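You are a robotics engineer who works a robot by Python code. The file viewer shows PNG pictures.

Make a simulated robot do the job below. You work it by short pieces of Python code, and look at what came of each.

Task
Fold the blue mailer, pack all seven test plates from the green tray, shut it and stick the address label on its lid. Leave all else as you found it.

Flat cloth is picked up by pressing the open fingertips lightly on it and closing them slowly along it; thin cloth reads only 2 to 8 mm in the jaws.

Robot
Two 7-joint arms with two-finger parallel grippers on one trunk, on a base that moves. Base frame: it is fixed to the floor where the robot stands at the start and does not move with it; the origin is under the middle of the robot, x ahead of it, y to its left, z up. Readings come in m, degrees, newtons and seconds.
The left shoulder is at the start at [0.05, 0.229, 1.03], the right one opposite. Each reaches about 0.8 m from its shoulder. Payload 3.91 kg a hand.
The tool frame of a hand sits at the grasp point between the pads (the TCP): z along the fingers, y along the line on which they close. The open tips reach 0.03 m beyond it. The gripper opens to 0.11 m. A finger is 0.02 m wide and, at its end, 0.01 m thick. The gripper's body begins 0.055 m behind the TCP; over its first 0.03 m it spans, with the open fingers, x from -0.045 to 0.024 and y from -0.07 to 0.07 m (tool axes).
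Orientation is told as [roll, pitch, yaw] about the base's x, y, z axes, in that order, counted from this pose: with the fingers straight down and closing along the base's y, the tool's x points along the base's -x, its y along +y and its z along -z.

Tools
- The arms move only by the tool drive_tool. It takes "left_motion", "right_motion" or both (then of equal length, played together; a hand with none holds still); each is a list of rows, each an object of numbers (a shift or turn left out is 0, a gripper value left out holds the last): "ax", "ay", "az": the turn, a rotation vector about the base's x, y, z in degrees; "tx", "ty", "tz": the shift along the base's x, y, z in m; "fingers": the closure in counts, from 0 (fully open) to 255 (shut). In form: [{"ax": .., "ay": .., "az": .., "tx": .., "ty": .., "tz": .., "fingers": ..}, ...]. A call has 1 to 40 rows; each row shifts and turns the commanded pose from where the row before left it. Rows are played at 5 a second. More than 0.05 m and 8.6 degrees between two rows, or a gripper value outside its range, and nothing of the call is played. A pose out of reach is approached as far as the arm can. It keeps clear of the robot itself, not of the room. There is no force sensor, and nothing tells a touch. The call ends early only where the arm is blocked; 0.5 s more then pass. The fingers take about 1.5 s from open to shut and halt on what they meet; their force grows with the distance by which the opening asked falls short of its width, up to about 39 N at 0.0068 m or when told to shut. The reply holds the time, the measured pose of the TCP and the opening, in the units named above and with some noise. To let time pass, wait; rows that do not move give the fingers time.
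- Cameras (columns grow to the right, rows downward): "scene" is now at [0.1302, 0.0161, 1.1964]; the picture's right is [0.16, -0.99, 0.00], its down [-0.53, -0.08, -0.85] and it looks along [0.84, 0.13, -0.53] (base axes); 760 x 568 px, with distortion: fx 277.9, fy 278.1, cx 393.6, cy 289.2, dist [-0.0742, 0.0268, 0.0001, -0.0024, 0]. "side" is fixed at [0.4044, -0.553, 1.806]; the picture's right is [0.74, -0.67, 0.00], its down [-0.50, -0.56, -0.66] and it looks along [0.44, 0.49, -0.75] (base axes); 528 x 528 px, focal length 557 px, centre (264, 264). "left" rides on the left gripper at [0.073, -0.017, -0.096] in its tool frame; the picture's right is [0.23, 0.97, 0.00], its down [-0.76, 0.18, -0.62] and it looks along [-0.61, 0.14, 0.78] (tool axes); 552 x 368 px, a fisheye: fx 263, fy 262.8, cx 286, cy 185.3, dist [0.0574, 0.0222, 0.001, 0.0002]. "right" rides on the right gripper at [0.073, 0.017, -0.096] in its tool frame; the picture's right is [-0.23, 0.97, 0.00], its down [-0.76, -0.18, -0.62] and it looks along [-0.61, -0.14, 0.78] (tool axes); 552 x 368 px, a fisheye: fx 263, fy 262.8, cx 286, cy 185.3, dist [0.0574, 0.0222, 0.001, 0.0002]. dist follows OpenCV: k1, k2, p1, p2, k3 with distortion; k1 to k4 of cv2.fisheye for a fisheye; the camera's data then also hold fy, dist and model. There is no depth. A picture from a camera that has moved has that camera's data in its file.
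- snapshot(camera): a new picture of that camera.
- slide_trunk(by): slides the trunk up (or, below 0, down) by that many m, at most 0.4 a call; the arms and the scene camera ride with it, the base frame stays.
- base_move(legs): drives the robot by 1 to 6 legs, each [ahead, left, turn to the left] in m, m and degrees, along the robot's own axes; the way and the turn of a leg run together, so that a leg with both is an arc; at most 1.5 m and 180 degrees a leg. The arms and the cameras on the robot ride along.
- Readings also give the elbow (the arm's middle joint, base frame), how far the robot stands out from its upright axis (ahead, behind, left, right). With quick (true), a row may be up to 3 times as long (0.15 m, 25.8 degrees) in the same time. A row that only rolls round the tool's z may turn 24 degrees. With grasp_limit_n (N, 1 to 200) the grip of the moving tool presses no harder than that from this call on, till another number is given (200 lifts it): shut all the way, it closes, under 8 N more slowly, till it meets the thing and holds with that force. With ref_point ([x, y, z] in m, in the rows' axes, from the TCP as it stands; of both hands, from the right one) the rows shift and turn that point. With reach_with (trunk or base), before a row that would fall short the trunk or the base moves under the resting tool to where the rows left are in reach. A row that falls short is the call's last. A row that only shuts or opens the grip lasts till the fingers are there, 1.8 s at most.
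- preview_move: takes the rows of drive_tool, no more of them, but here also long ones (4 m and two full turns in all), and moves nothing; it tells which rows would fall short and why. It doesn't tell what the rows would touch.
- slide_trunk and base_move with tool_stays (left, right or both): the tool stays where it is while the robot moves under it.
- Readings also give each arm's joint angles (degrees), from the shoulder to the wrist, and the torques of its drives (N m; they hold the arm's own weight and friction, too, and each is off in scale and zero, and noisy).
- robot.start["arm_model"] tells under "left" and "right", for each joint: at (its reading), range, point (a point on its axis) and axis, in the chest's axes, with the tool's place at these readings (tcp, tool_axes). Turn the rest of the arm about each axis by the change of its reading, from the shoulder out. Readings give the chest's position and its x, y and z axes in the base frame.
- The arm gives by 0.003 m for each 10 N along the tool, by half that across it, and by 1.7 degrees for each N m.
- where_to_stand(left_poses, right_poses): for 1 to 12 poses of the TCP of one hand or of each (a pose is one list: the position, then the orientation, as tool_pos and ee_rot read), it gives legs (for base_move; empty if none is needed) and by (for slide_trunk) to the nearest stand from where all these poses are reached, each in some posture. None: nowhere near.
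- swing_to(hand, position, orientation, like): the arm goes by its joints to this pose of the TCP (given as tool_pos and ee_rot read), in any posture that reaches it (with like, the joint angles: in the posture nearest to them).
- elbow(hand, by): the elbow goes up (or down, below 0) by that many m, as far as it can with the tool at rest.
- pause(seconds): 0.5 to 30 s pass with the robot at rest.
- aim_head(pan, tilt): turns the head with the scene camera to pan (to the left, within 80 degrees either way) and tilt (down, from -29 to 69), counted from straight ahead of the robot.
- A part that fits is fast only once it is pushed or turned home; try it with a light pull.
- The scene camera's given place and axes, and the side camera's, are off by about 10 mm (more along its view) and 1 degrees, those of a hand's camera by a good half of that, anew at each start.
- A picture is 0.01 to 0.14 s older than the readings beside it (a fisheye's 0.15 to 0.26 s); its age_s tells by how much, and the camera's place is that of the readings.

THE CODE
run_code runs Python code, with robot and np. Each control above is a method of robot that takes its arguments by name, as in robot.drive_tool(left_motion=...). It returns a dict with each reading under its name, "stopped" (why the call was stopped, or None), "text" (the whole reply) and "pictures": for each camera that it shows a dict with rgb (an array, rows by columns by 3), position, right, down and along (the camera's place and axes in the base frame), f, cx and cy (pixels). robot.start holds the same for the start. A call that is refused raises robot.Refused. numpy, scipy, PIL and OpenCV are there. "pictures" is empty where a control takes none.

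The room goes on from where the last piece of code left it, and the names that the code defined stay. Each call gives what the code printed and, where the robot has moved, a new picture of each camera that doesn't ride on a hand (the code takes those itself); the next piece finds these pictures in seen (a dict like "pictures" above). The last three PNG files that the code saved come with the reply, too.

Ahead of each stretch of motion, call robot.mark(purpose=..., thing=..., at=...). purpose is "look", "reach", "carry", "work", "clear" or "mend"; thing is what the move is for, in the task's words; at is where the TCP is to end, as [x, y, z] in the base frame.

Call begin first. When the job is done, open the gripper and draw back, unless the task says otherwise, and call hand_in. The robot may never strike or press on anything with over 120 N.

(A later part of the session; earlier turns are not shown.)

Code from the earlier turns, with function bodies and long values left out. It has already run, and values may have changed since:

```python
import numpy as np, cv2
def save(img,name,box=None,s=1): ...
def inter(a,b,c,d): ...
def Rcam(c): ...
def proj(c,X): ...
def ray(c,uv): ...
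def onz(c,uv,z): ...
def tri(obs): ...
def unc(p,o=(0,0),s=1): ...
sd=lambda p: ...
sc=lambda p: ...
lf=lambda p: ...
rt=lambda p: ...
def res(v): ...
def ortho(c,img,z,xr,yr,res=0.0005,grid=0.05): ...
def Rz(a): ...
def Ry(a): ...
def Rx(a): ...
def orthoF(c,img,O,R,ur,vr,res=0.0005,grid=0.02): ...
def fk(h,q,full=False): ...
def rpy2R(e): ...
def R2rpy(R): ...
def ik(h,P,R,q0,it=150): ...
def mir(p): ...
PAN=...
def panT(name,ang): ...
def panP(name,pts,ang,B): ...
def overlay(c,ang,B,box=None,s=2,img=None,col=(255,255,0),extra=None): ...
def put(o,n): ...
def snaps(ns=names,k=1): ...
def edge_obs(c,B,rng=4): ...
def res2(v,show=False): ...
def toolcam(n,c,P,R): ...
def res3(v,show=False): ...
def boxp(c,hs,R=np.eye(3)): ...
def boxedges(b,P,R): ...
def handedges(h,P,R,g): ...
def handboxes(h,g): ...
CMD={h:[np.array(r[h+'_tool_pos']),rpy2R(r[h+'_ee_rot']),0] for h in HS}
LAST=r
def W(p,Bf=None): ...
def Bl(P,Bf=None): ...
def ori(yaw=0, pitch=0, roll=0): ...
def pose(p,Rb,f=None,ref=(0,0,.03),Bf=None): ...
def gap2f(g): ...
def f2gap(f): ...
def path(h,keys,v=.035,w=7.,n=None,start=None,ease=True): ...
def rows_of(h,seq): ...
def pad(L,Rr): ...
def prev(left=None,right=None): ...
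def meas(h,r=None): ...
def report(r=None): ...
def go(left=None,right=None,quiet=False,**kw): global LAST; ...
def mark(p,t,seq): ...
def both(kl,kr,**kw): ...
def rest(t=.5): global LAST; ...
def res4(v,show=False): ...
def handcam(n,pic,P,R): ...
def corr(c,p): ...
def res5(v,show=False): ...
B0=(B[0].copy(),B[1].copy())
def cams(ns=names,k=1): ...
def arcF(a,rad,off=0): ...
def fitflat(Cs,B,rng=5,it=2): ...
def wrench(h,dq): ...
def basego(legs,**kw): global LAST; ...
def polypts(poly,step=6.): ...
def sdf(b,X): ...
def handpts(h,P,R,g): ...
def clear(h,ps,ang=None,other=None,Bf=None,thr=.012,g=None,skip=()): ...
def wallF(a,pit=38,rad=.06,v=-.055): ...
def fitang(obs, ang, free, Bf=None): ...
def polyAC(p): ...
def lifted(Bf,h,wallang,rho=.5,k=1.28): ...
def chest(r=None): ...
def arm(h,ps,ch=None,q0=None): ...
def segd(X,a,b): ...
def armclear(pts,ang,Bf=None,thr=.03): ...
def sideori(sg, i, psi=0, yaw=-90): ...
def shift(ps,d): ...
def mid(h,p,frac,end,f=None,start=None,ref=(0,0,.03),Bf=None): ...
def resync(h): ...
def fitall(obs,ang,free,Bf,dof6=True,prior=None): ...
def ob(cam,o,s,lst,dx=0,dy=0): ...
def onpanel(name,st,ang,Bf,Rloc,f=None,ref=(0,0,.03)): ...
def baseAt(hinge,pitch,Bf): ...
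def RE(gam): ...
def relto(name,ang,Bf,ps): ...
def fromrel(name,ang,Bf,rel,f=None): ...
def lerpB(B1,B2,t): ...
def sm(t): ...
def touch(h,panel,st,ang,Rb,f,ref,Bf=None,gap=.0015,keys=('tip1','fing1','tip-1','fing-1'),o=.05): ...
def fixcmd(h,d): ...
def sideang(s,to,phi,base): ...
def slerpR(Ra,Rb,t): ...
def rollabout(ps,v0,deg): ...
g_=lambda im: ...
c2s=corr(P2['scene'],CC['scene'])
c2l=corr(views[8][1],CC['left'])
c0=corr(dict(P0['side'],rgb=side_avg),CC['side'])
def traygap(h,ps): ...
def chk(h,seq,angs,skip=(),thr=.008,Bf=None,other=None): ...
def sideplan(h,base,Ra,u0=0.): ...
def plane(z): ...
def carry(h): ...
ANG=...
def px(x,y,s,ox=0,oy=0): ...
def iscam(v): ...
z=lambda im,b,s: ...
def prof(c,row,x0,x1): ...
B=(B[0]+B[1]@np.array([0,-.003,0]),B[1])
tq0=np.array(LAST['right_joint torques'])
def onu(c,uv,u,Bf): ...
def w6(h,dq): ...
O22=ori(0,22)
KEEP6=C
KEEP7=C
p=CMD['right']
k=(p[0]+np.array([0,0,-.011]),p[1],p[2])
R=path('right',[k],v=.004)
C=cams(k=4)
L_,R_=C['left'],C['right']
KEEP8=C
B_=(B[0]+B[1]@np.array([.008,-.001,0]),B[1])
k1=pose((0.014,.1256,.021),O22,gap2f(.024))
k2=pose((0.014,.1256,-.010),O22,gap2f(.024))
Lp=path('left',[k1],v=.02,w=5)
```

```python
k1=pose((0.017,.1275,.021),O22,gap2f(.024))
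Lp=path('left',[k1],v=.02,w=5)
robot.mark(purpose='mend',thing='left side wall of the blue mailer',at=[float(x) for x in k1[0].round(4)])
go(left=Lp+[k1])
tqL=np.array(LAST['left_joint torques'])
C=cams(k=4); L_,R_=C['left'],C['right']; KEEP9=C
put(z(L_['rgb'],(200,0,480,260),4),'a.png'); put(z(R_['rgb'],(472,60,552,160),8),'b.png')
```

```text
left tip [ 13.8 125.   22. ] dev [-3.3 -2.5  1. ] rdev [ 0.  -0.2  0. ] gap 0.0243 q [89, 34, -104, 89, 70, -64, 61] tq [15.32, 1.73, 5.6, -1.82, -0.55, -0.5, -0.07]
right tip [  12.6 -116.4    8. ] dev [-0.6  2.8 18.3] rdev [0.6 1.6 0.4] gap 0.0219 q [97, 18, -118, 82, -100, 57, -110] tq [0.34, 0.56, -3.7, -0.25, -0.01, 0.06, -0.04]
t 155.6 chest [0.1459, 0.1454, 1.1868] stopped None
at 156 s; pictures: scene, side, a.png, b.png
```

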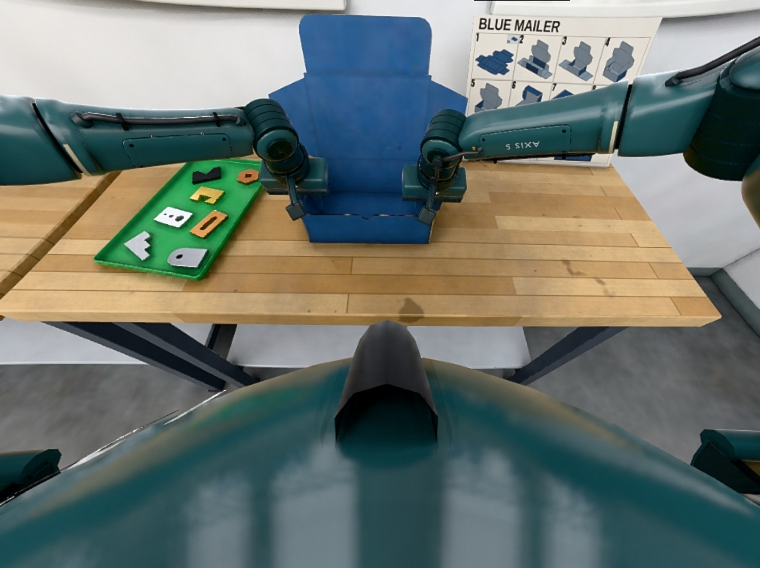

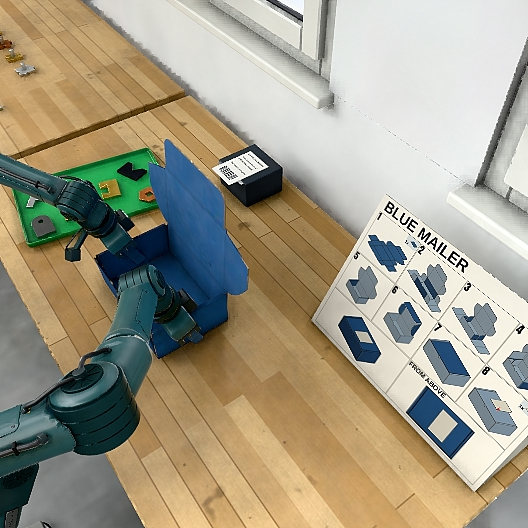

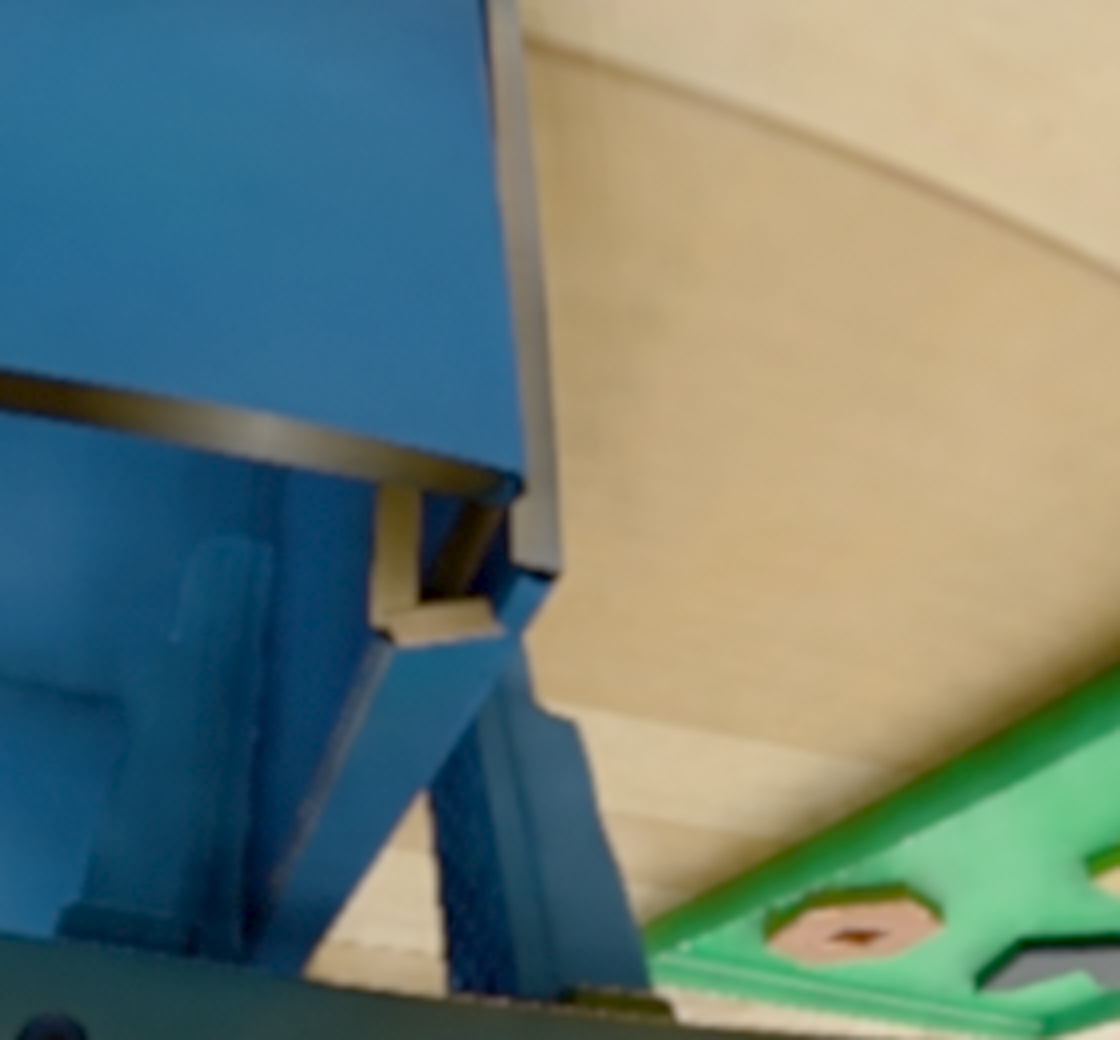

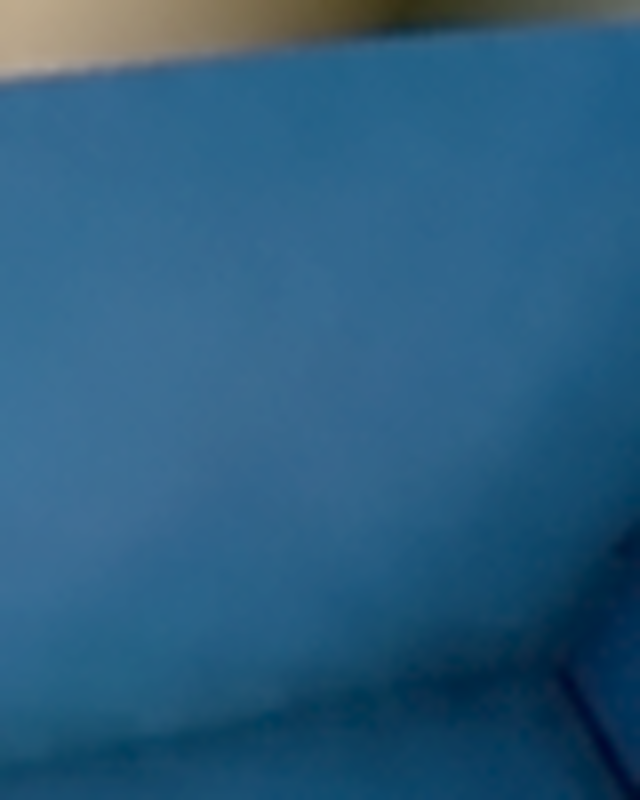

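```python
k2=pose((0.017,.1290,-.009),O22,gap2f(.024)); k2a=pose((0.017,.1290,.017),O22,gap2f(.024))
p=CMD['right']; kr=(p[0]+np.array([0,0,.013]),p[1],p[2])
Lp,R=both([k2a,k2],[kr],v=.005)
robot.mark(purpose='mend',thing='left side wall of the blue mailer',at=[float(x) for x in k2[0].round(4)])
go(left=Lp+[k2]*4,right=R)
print(wrench('left',np.array(LAST['left_joint torques'])-tqL).round(1),wrench('right',np.array(LAST['right_joint torques'])-tq0).round(1))
C=cams(k=4); L_,R_=C['left'],C['right']; KEEP10=C
put(np.hstack([z(KEEP9['left']['rgb'],(250,100,360,240),6),z(L_['rgb'],(250,100,360,240),6)]),'a.png')
put(np.hstack([z(KEEP8['right']['rgb'],(120,110,230,210),6),z(R_['rgb'],(120,110,230,210),6)]),'b.png')
```

```text
left tip [ 14.4 124.4   9.9] dev [-2.3 -4.2 19. ] rdev [-0.7  0.7 -0.2] gap 0.024 q [88, 34, -104, 87, 71, -62, 60] tq [2.05, 2.02, -3.25, -2.9, -0.66, -0.46, -0.14]
right tip [  12.3 -118.    11.2] dev [-1.4  1.6  8.4] rdev [ 0.   0.7 -0. ] gap 0.0219 q [97, 18, -118, 82, -101, 57, -109] tq [9.53, 1.69, 1.3, -0.56, 0.14, 0.57, -0.14]
t 158.1 chest [0.1445, 0.144, 1.19] stopped None
[ 12.   -0.7 -30.8] [  0.5  -2.1 -12.8]
at 158 s; pictures: scene, side, a.png, b.png
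```

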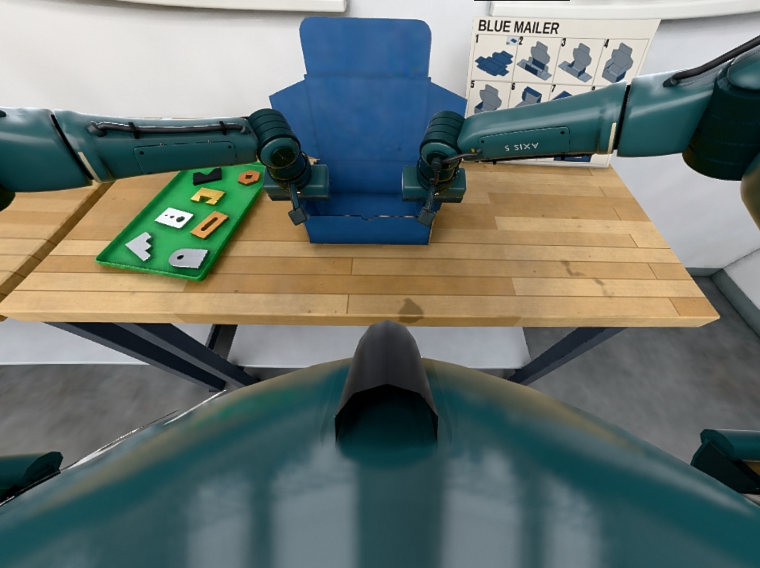

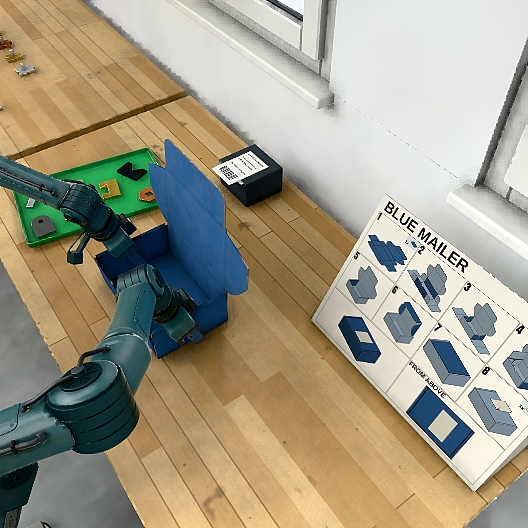

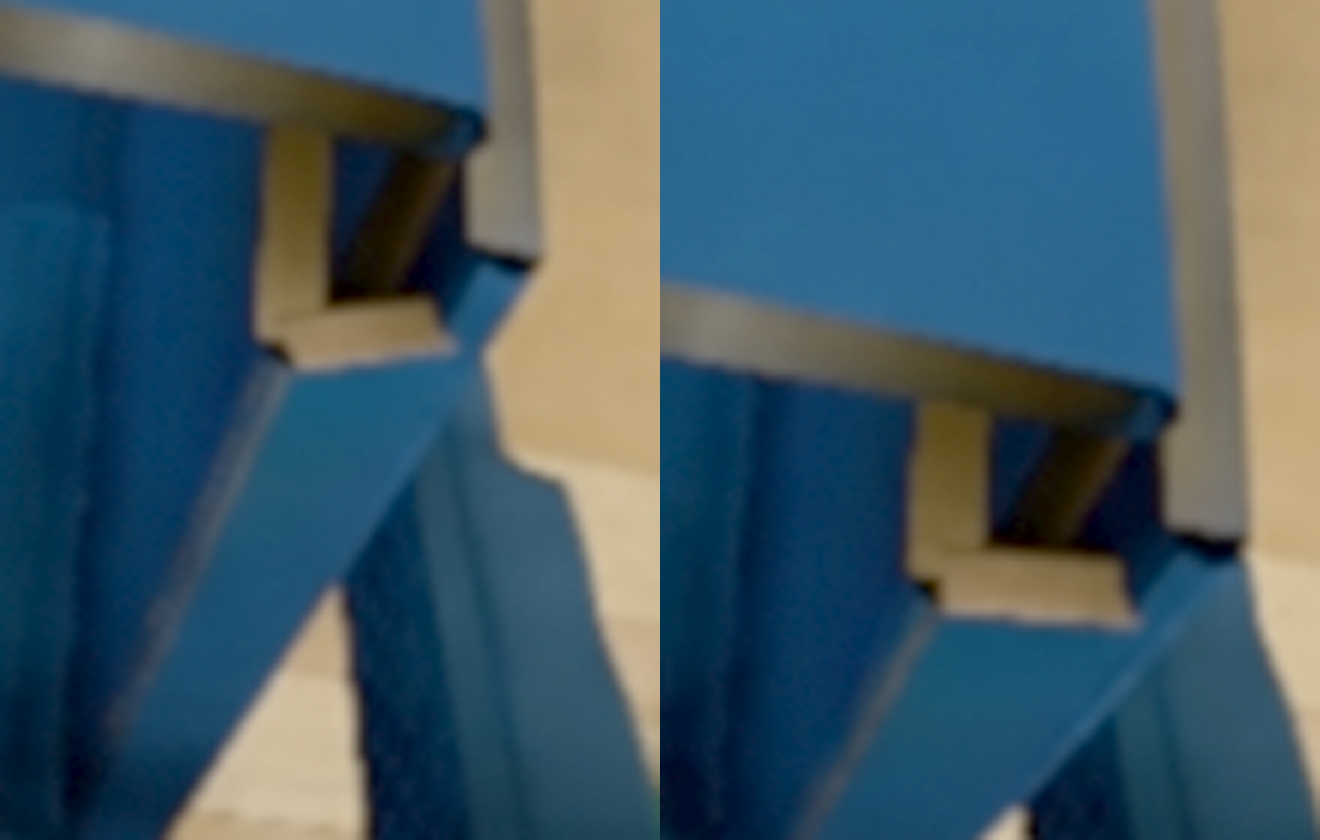

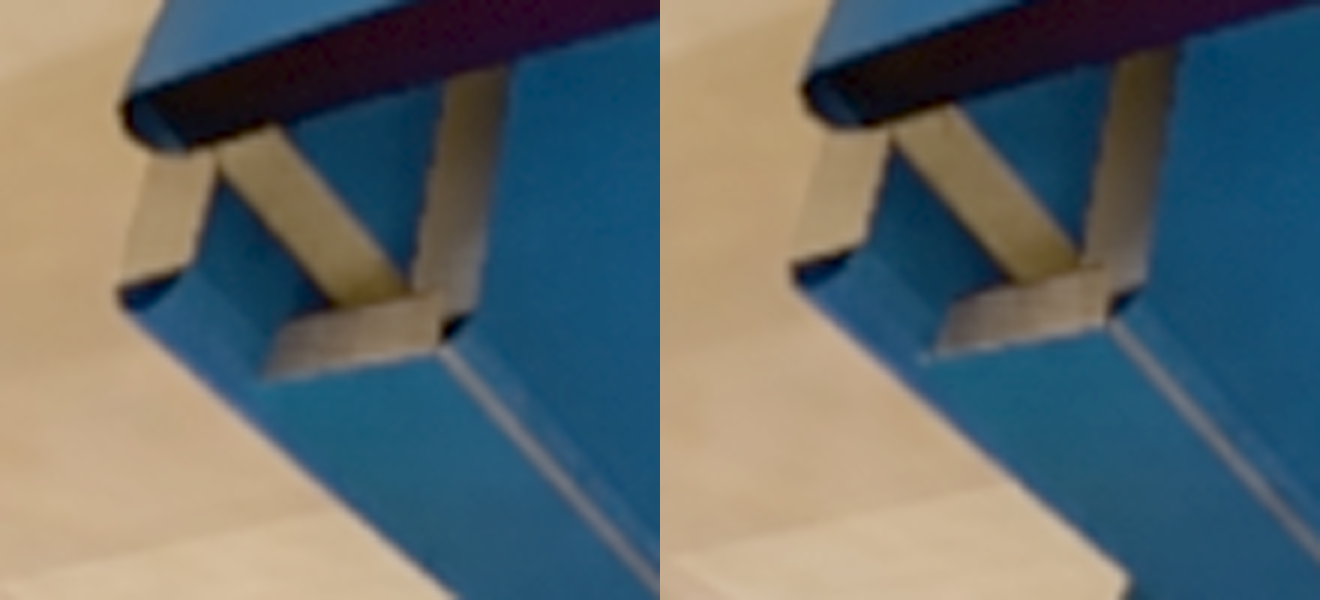

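```python
p=CMD['left']; k=(p[0]+B[1]@np.array([0,-.003,0]),p[1],gap2f(.036))
Lp=path('left',[k],n=3)+[k]*7
go(left=Lp)
print(wrench('left',np.array(LAST['left_joint torques'])-tqL).round(1),wrench('right',np.array(LAST['right_joint torques'])-tq0).round(1))
C=cams(k=4); L_,R_=C['left'],C['right']; KEEP11=C
put(np.hstack([z(KEEP10['left']['rgb'],(230,110,370,250),5),z(L_['rgb'],(230,110,370,250),5)]),'a.png')
```

```text
left tip [ 15.  122.9  10.7] dev [-1.7 -2.7 19.8] rdev [-0.6  0.7 -0.4] gap 0.0358 q [88, 34, -104, 87, 71, -62, 60] tq [1.63, -0.21, -2.58, -2.01, -0.5, 0.15, -0.1]
right tip [  12.1 -118.1   11.3] dev [-1.5  1.5  8.5] rdev [-0.   0.7  0. ] gap 0.0219 q [97, 18, -118, 82, -101, 57, -109] tq [10.06, 1.29, 1.68, -0.69, 0.17, 0.52, -0.16]
t 160.3 chest [0.1443, 0.1443, 1.19] stopped None
[ 12.9  -3.8 -31.7] [  0.   -1.9 -11.7]
at 160 s; pictures: scene, side, a.png
```

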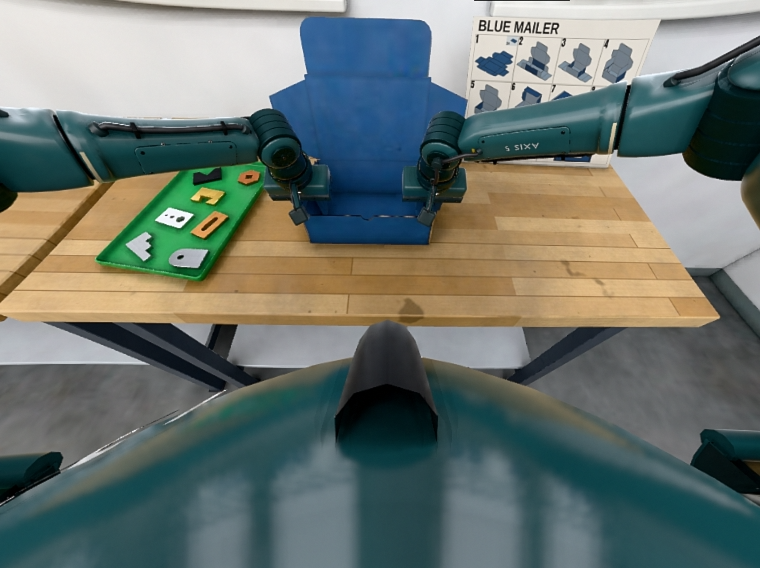

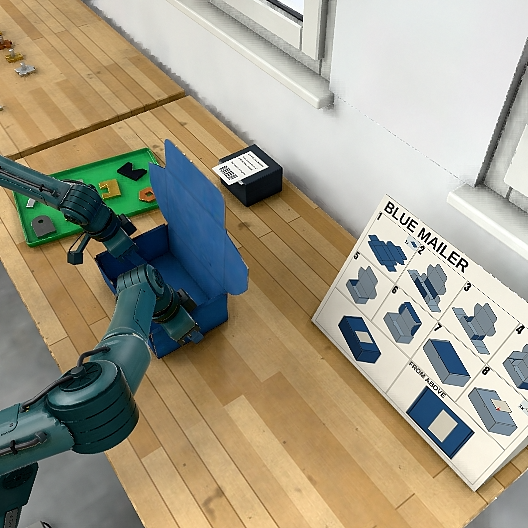

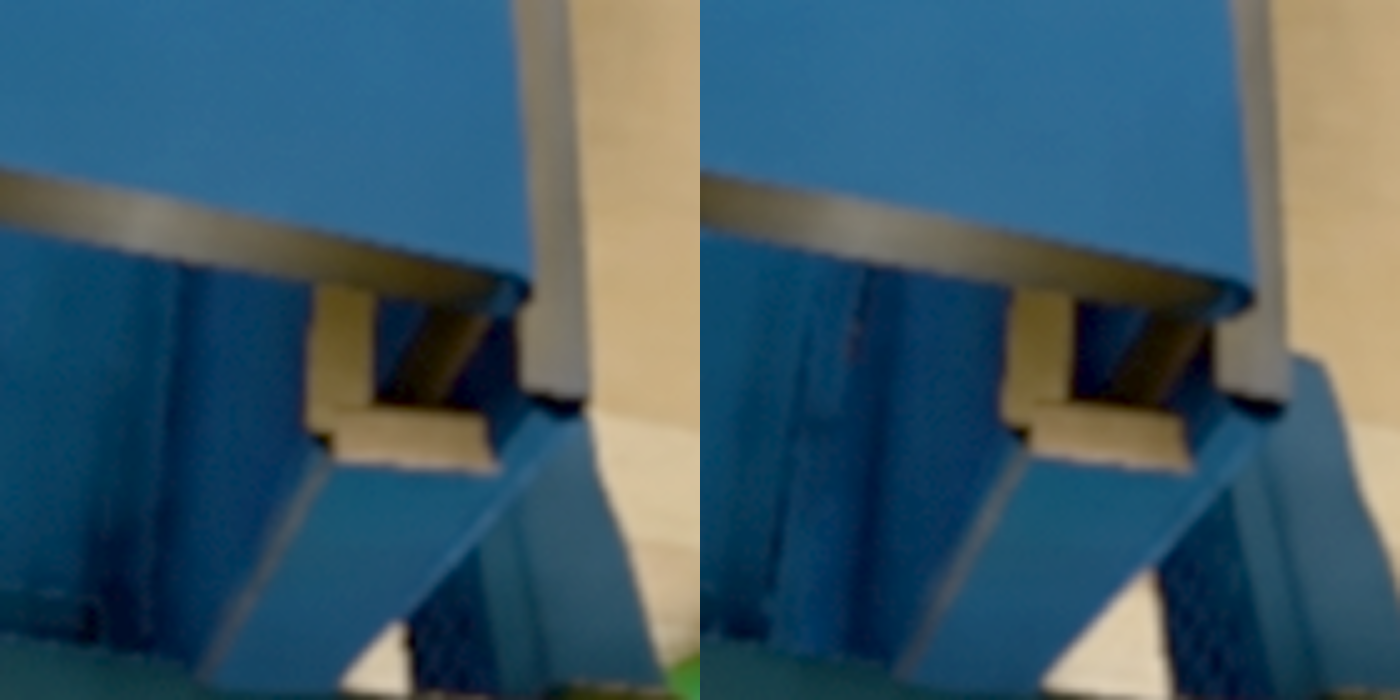

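```python
kl0=pose((0.016,.1235,.014),O22,gap2f(.036)); kl=pose((0.012,.119,.036),O22,gap2f(.040))
kr0=pose((0.013,-.1185,.016),O22,gap2f(.03)); kr=pose((0.010,-.117,.036),O22,gap2f(.040))
Lp,R=both([kl0,kl],[kr0,kr],v=.009)
robot.mark(purpose='clear',thing='side walls of the blue mailer',at=[float(x) for x in kl[0].round(4)])
go(left=Lp,right=R)
C=cams(k=4); L_,R_=C['left'],C['right']; KEEP12=C
put(np.hstack([z(L_['rgb'],(230,20,380,200),4.5),z(R_['rgb'],(170,20,320,200),4.5)]),'a.png')
put(np.hstack([z(L_['rgb'],(0,60,70,200),7),z(R_['rgb'],(482,40,552,180),7)]),'b.png')
```

```text
left tip [ 12.5 118.4  36.9] dev [ 0.3 -0.7  0.9] rdev [ 0.2 -0.3 -0.1] gap 0.0408 q [90, 34, -103, 90, 70, -66, 62] tq [14.51, -0.63, 6.41, -0.45, -0.24, 0.12, -0.05]
right tip [   9.5 -117.5   34.7] dev [-0.5 -0.5 -1.3] rdev [0.  0.  0.2] gap 0.0397 q [100, 20, -117, 86, -101, 59, -108] tq [15.78, -0.19, 6.35, -2.22, -0.39, -0.27, -0.03]
t 162.5 chest [0.148, 0.1451, 1.1893] stopped None
at 163 s; pictures: scene, side, a.png, b.png
```

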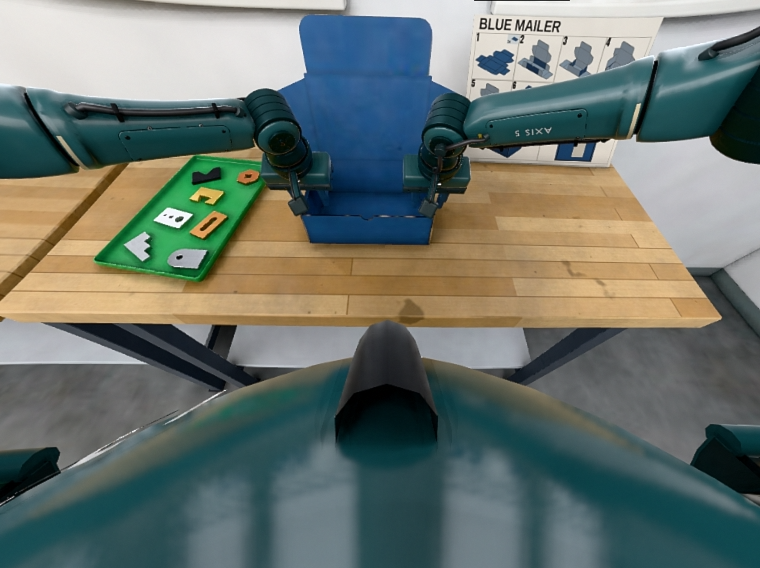

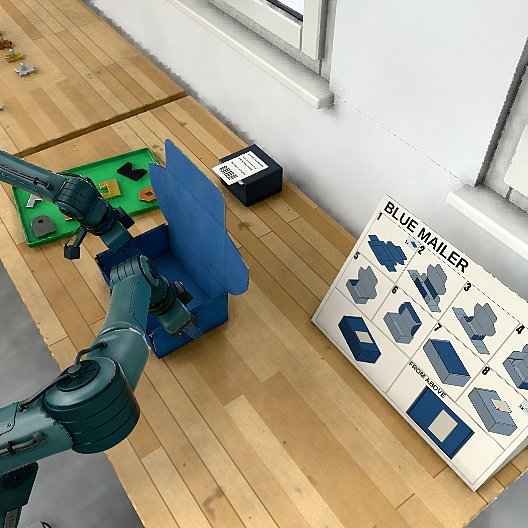

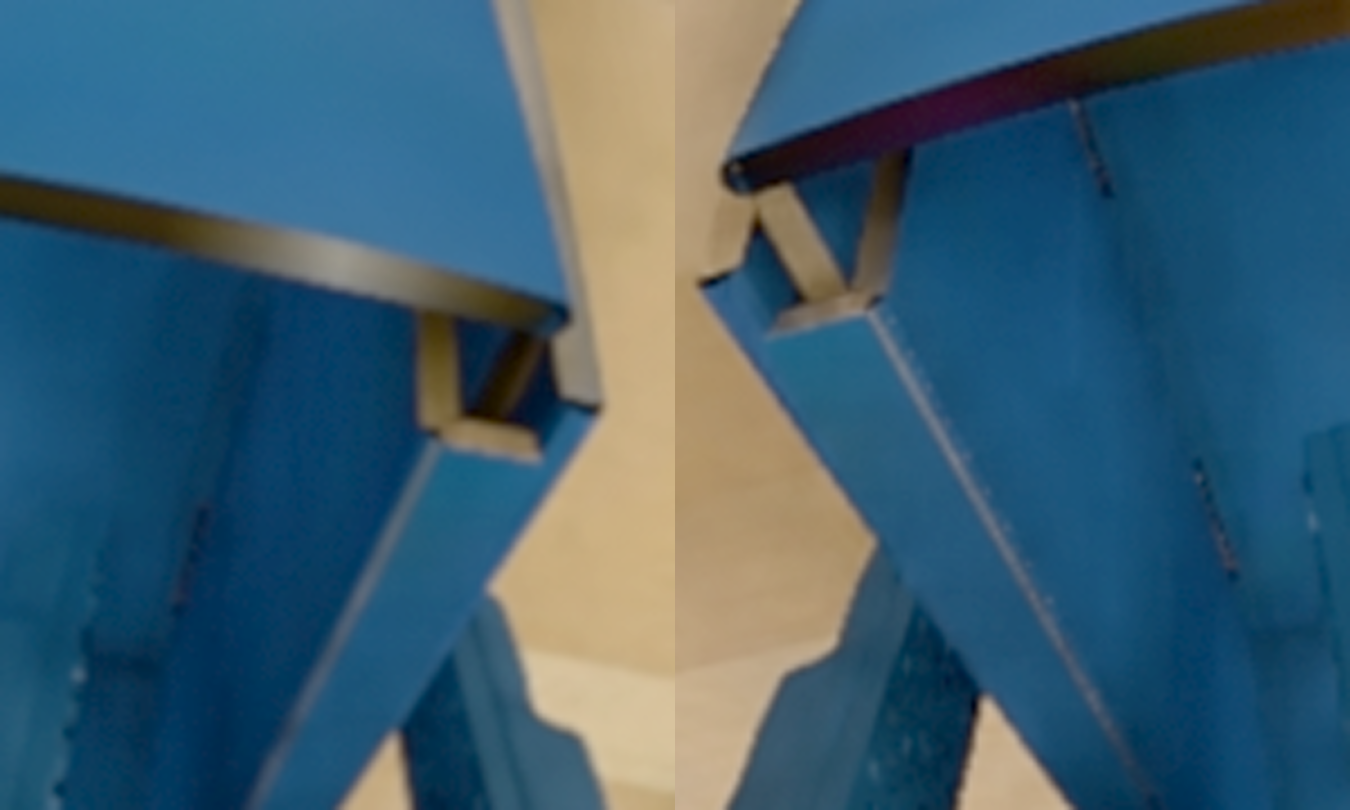

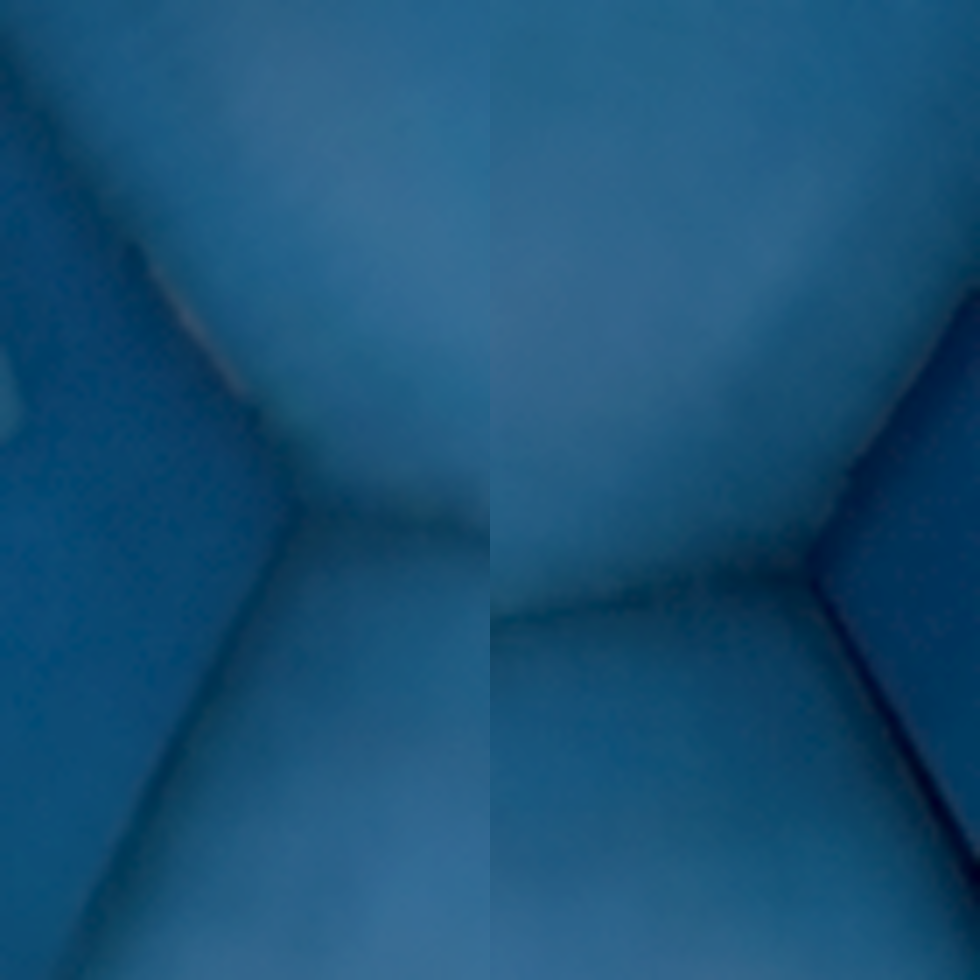

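```python
obs=ob('left',(230,20),4.5,[((562,318),'F',(-159,118)),((590,408),'oL',(-80,202)),((203,505),'base',(26,111.5)),((179,610),'base',(57,111.5))])+ob('right',(170,20),4.5,[((735,172),'F',(-159,-118)),((708,282),'oR',(-80,-202)),((1198,460),'base',(26,-111.5)),((1233,578),'base',(57,-111.5)),((1108,195),'base',(-26,-111.5))],dx=675)
print(PAN['F'],PAN['lid'],PAN['wL'],PAN['tuck'],PAN['B'],sep='\n')
a_,B_=fitall(obs,ANG,['F'],B,dof6=False)
put(overlay(L_,a_,B_,s=2.4,img=g_(L_['rgb'])),'a.png'); put(overlay(R_,a_,B_,s=2.4,img=g_(R_['rgb'])),'b.png')
put(np.hstack([overlay(C['scene'],a_,B_,box=(260,0,480,260),s=3.5,img=g_(C['scene']['rgb'])),overlay(C['side'],a_,B_,box=(80,120,270,380),s=3.5,img=g_(C['side']['rgb']))]),'c.png')
```

```text
('base', (-80, 0), (0, 1), [(-80, -117), (-80, 117), (-161, 117), (-161, -117)])
('B', (161, 0), (0, -1), [(161, -109.5), (161, 109.5), (316, 109.5), (316, -109.5)])
('lid', (0, 109.5), (1, 0), [(165, 109.5), (170, 128), (183, 146), (200, 162), (230, 182), (284, 182), (310, 109.5)])
('lid', (316, 0), (0, -1), [(316, -105), (316, 105), (374, 105), (387, 99), (392, 87), (392, -87), (387, -99), (374, -105)])
('base', (80, 0), (0, -1), [(80, -117), (80, 117), (161, 117), (161, -117)])
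pose [10.  -0.7 -0.  -0.   0.  -0.7] {'F': 87.2} res [0.9, 1.2, 2.6, 4.1, 0.5, 1.1, 0.4, 0.5, 1.4]
at 163 s; pictures: a.png, b.png, c.png
```

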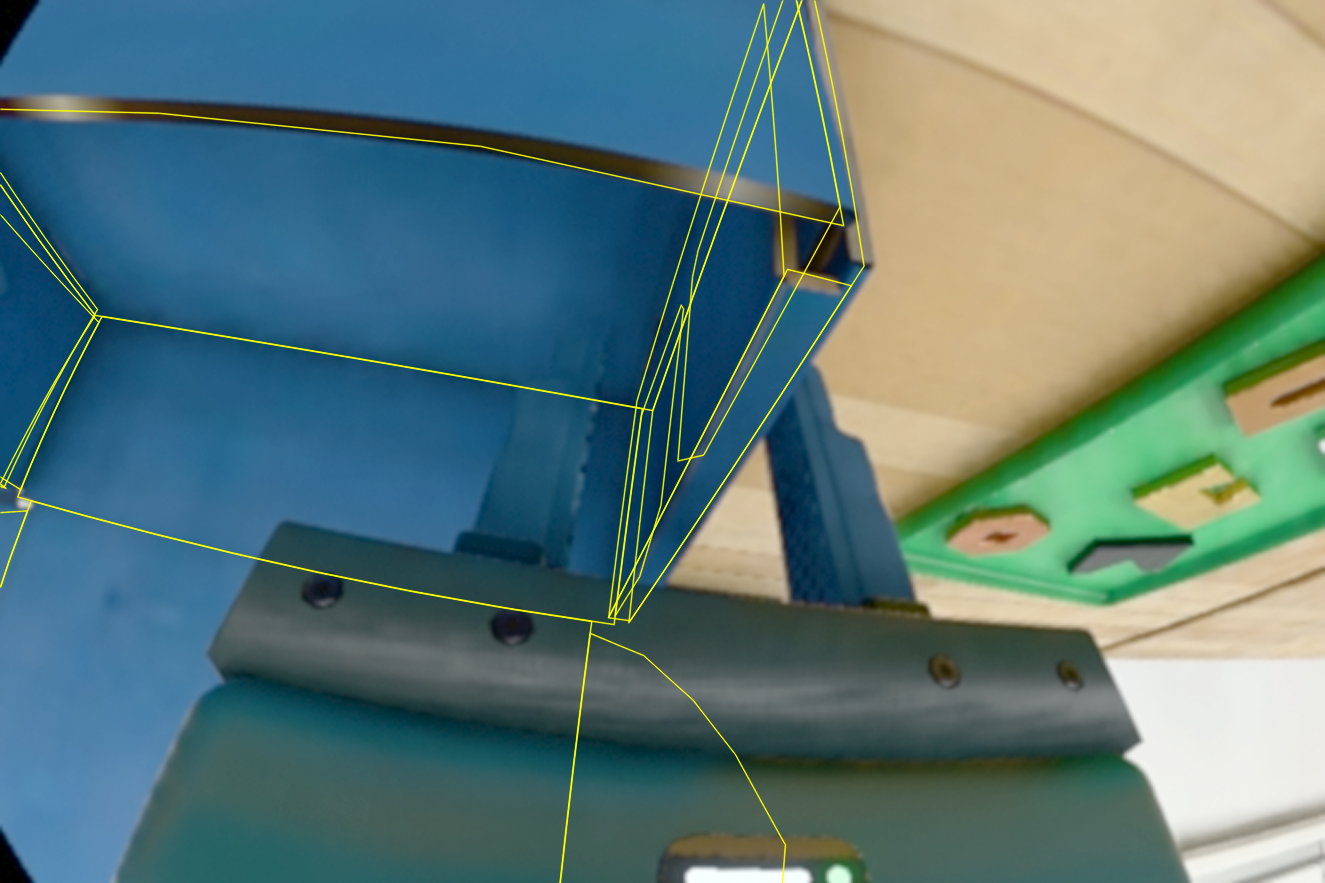

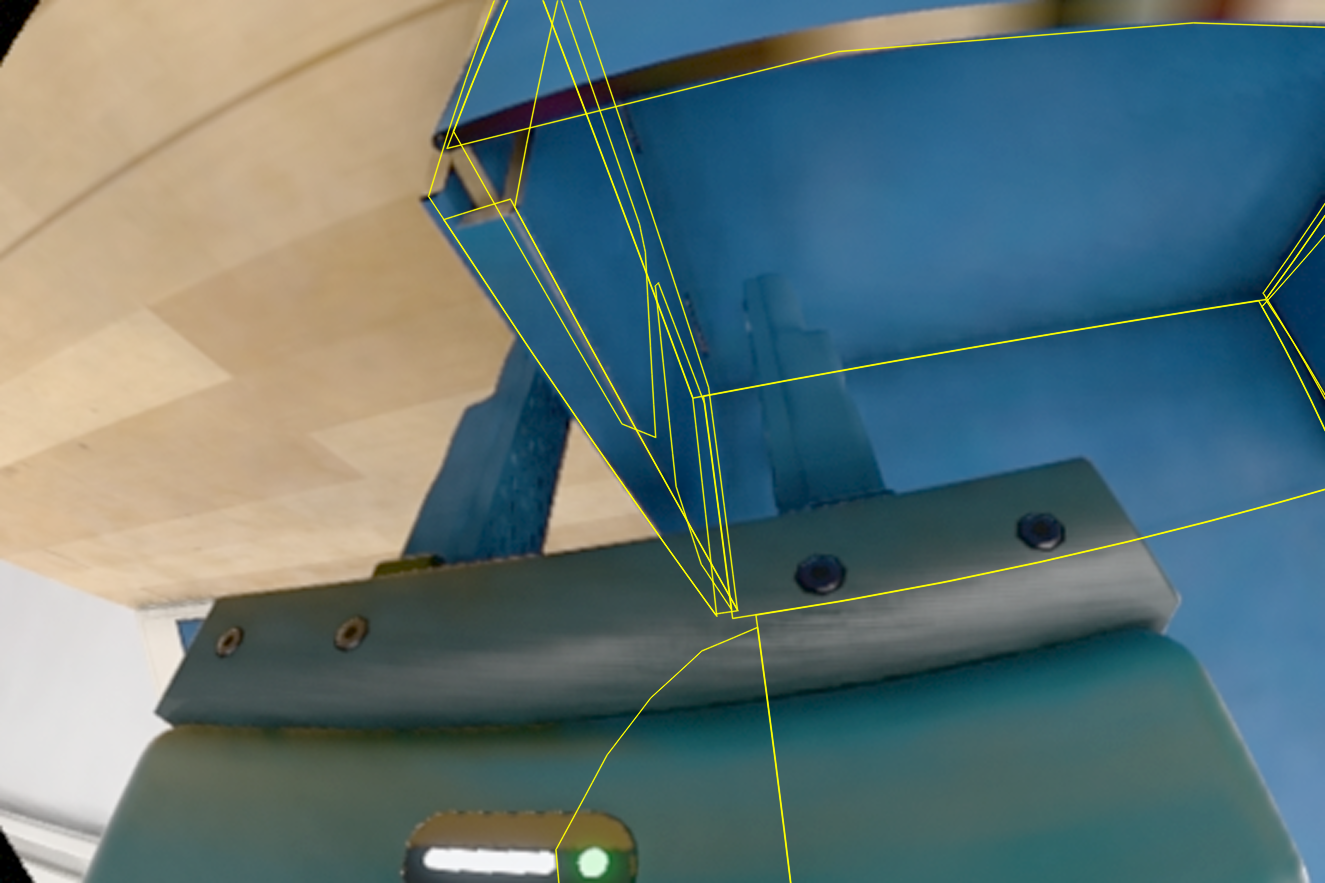

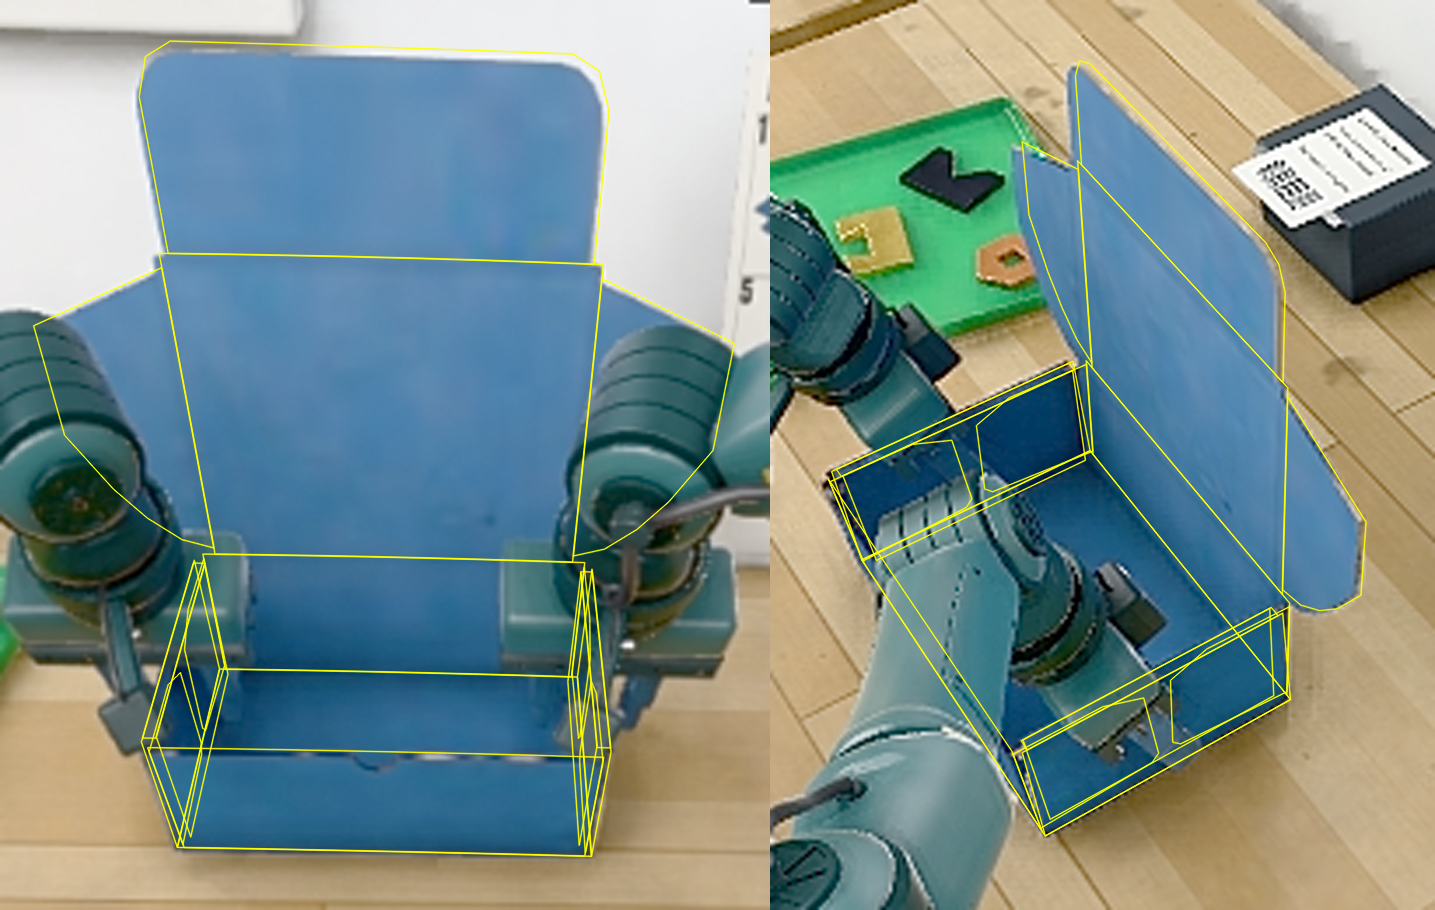

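```python
B=B_; ANG=a_; print(Bl(B[0],B0))
ims=[orthoF(c,c['rgb'],plane(.008),B0[1],(-.16,.27),(.27,.59),res=.0005) for c in (c0,C['scene'])]
put(np.hstack(ims),'a.png')
ims=[orthoF(c,c['rgb'],plane(.008),B0[1],(-.16,.27),(.27,.59),res=.0005) for c in (c2l,c2s)]
put(np.hstack(ims),'b.png')
print(LAST['robot x, y, heading'])
```

```text
[0.04   0.0363 0.0004]
[0.1523, 0.1441, -5.5]
at 163 s; pictures: a.png, b.png
```

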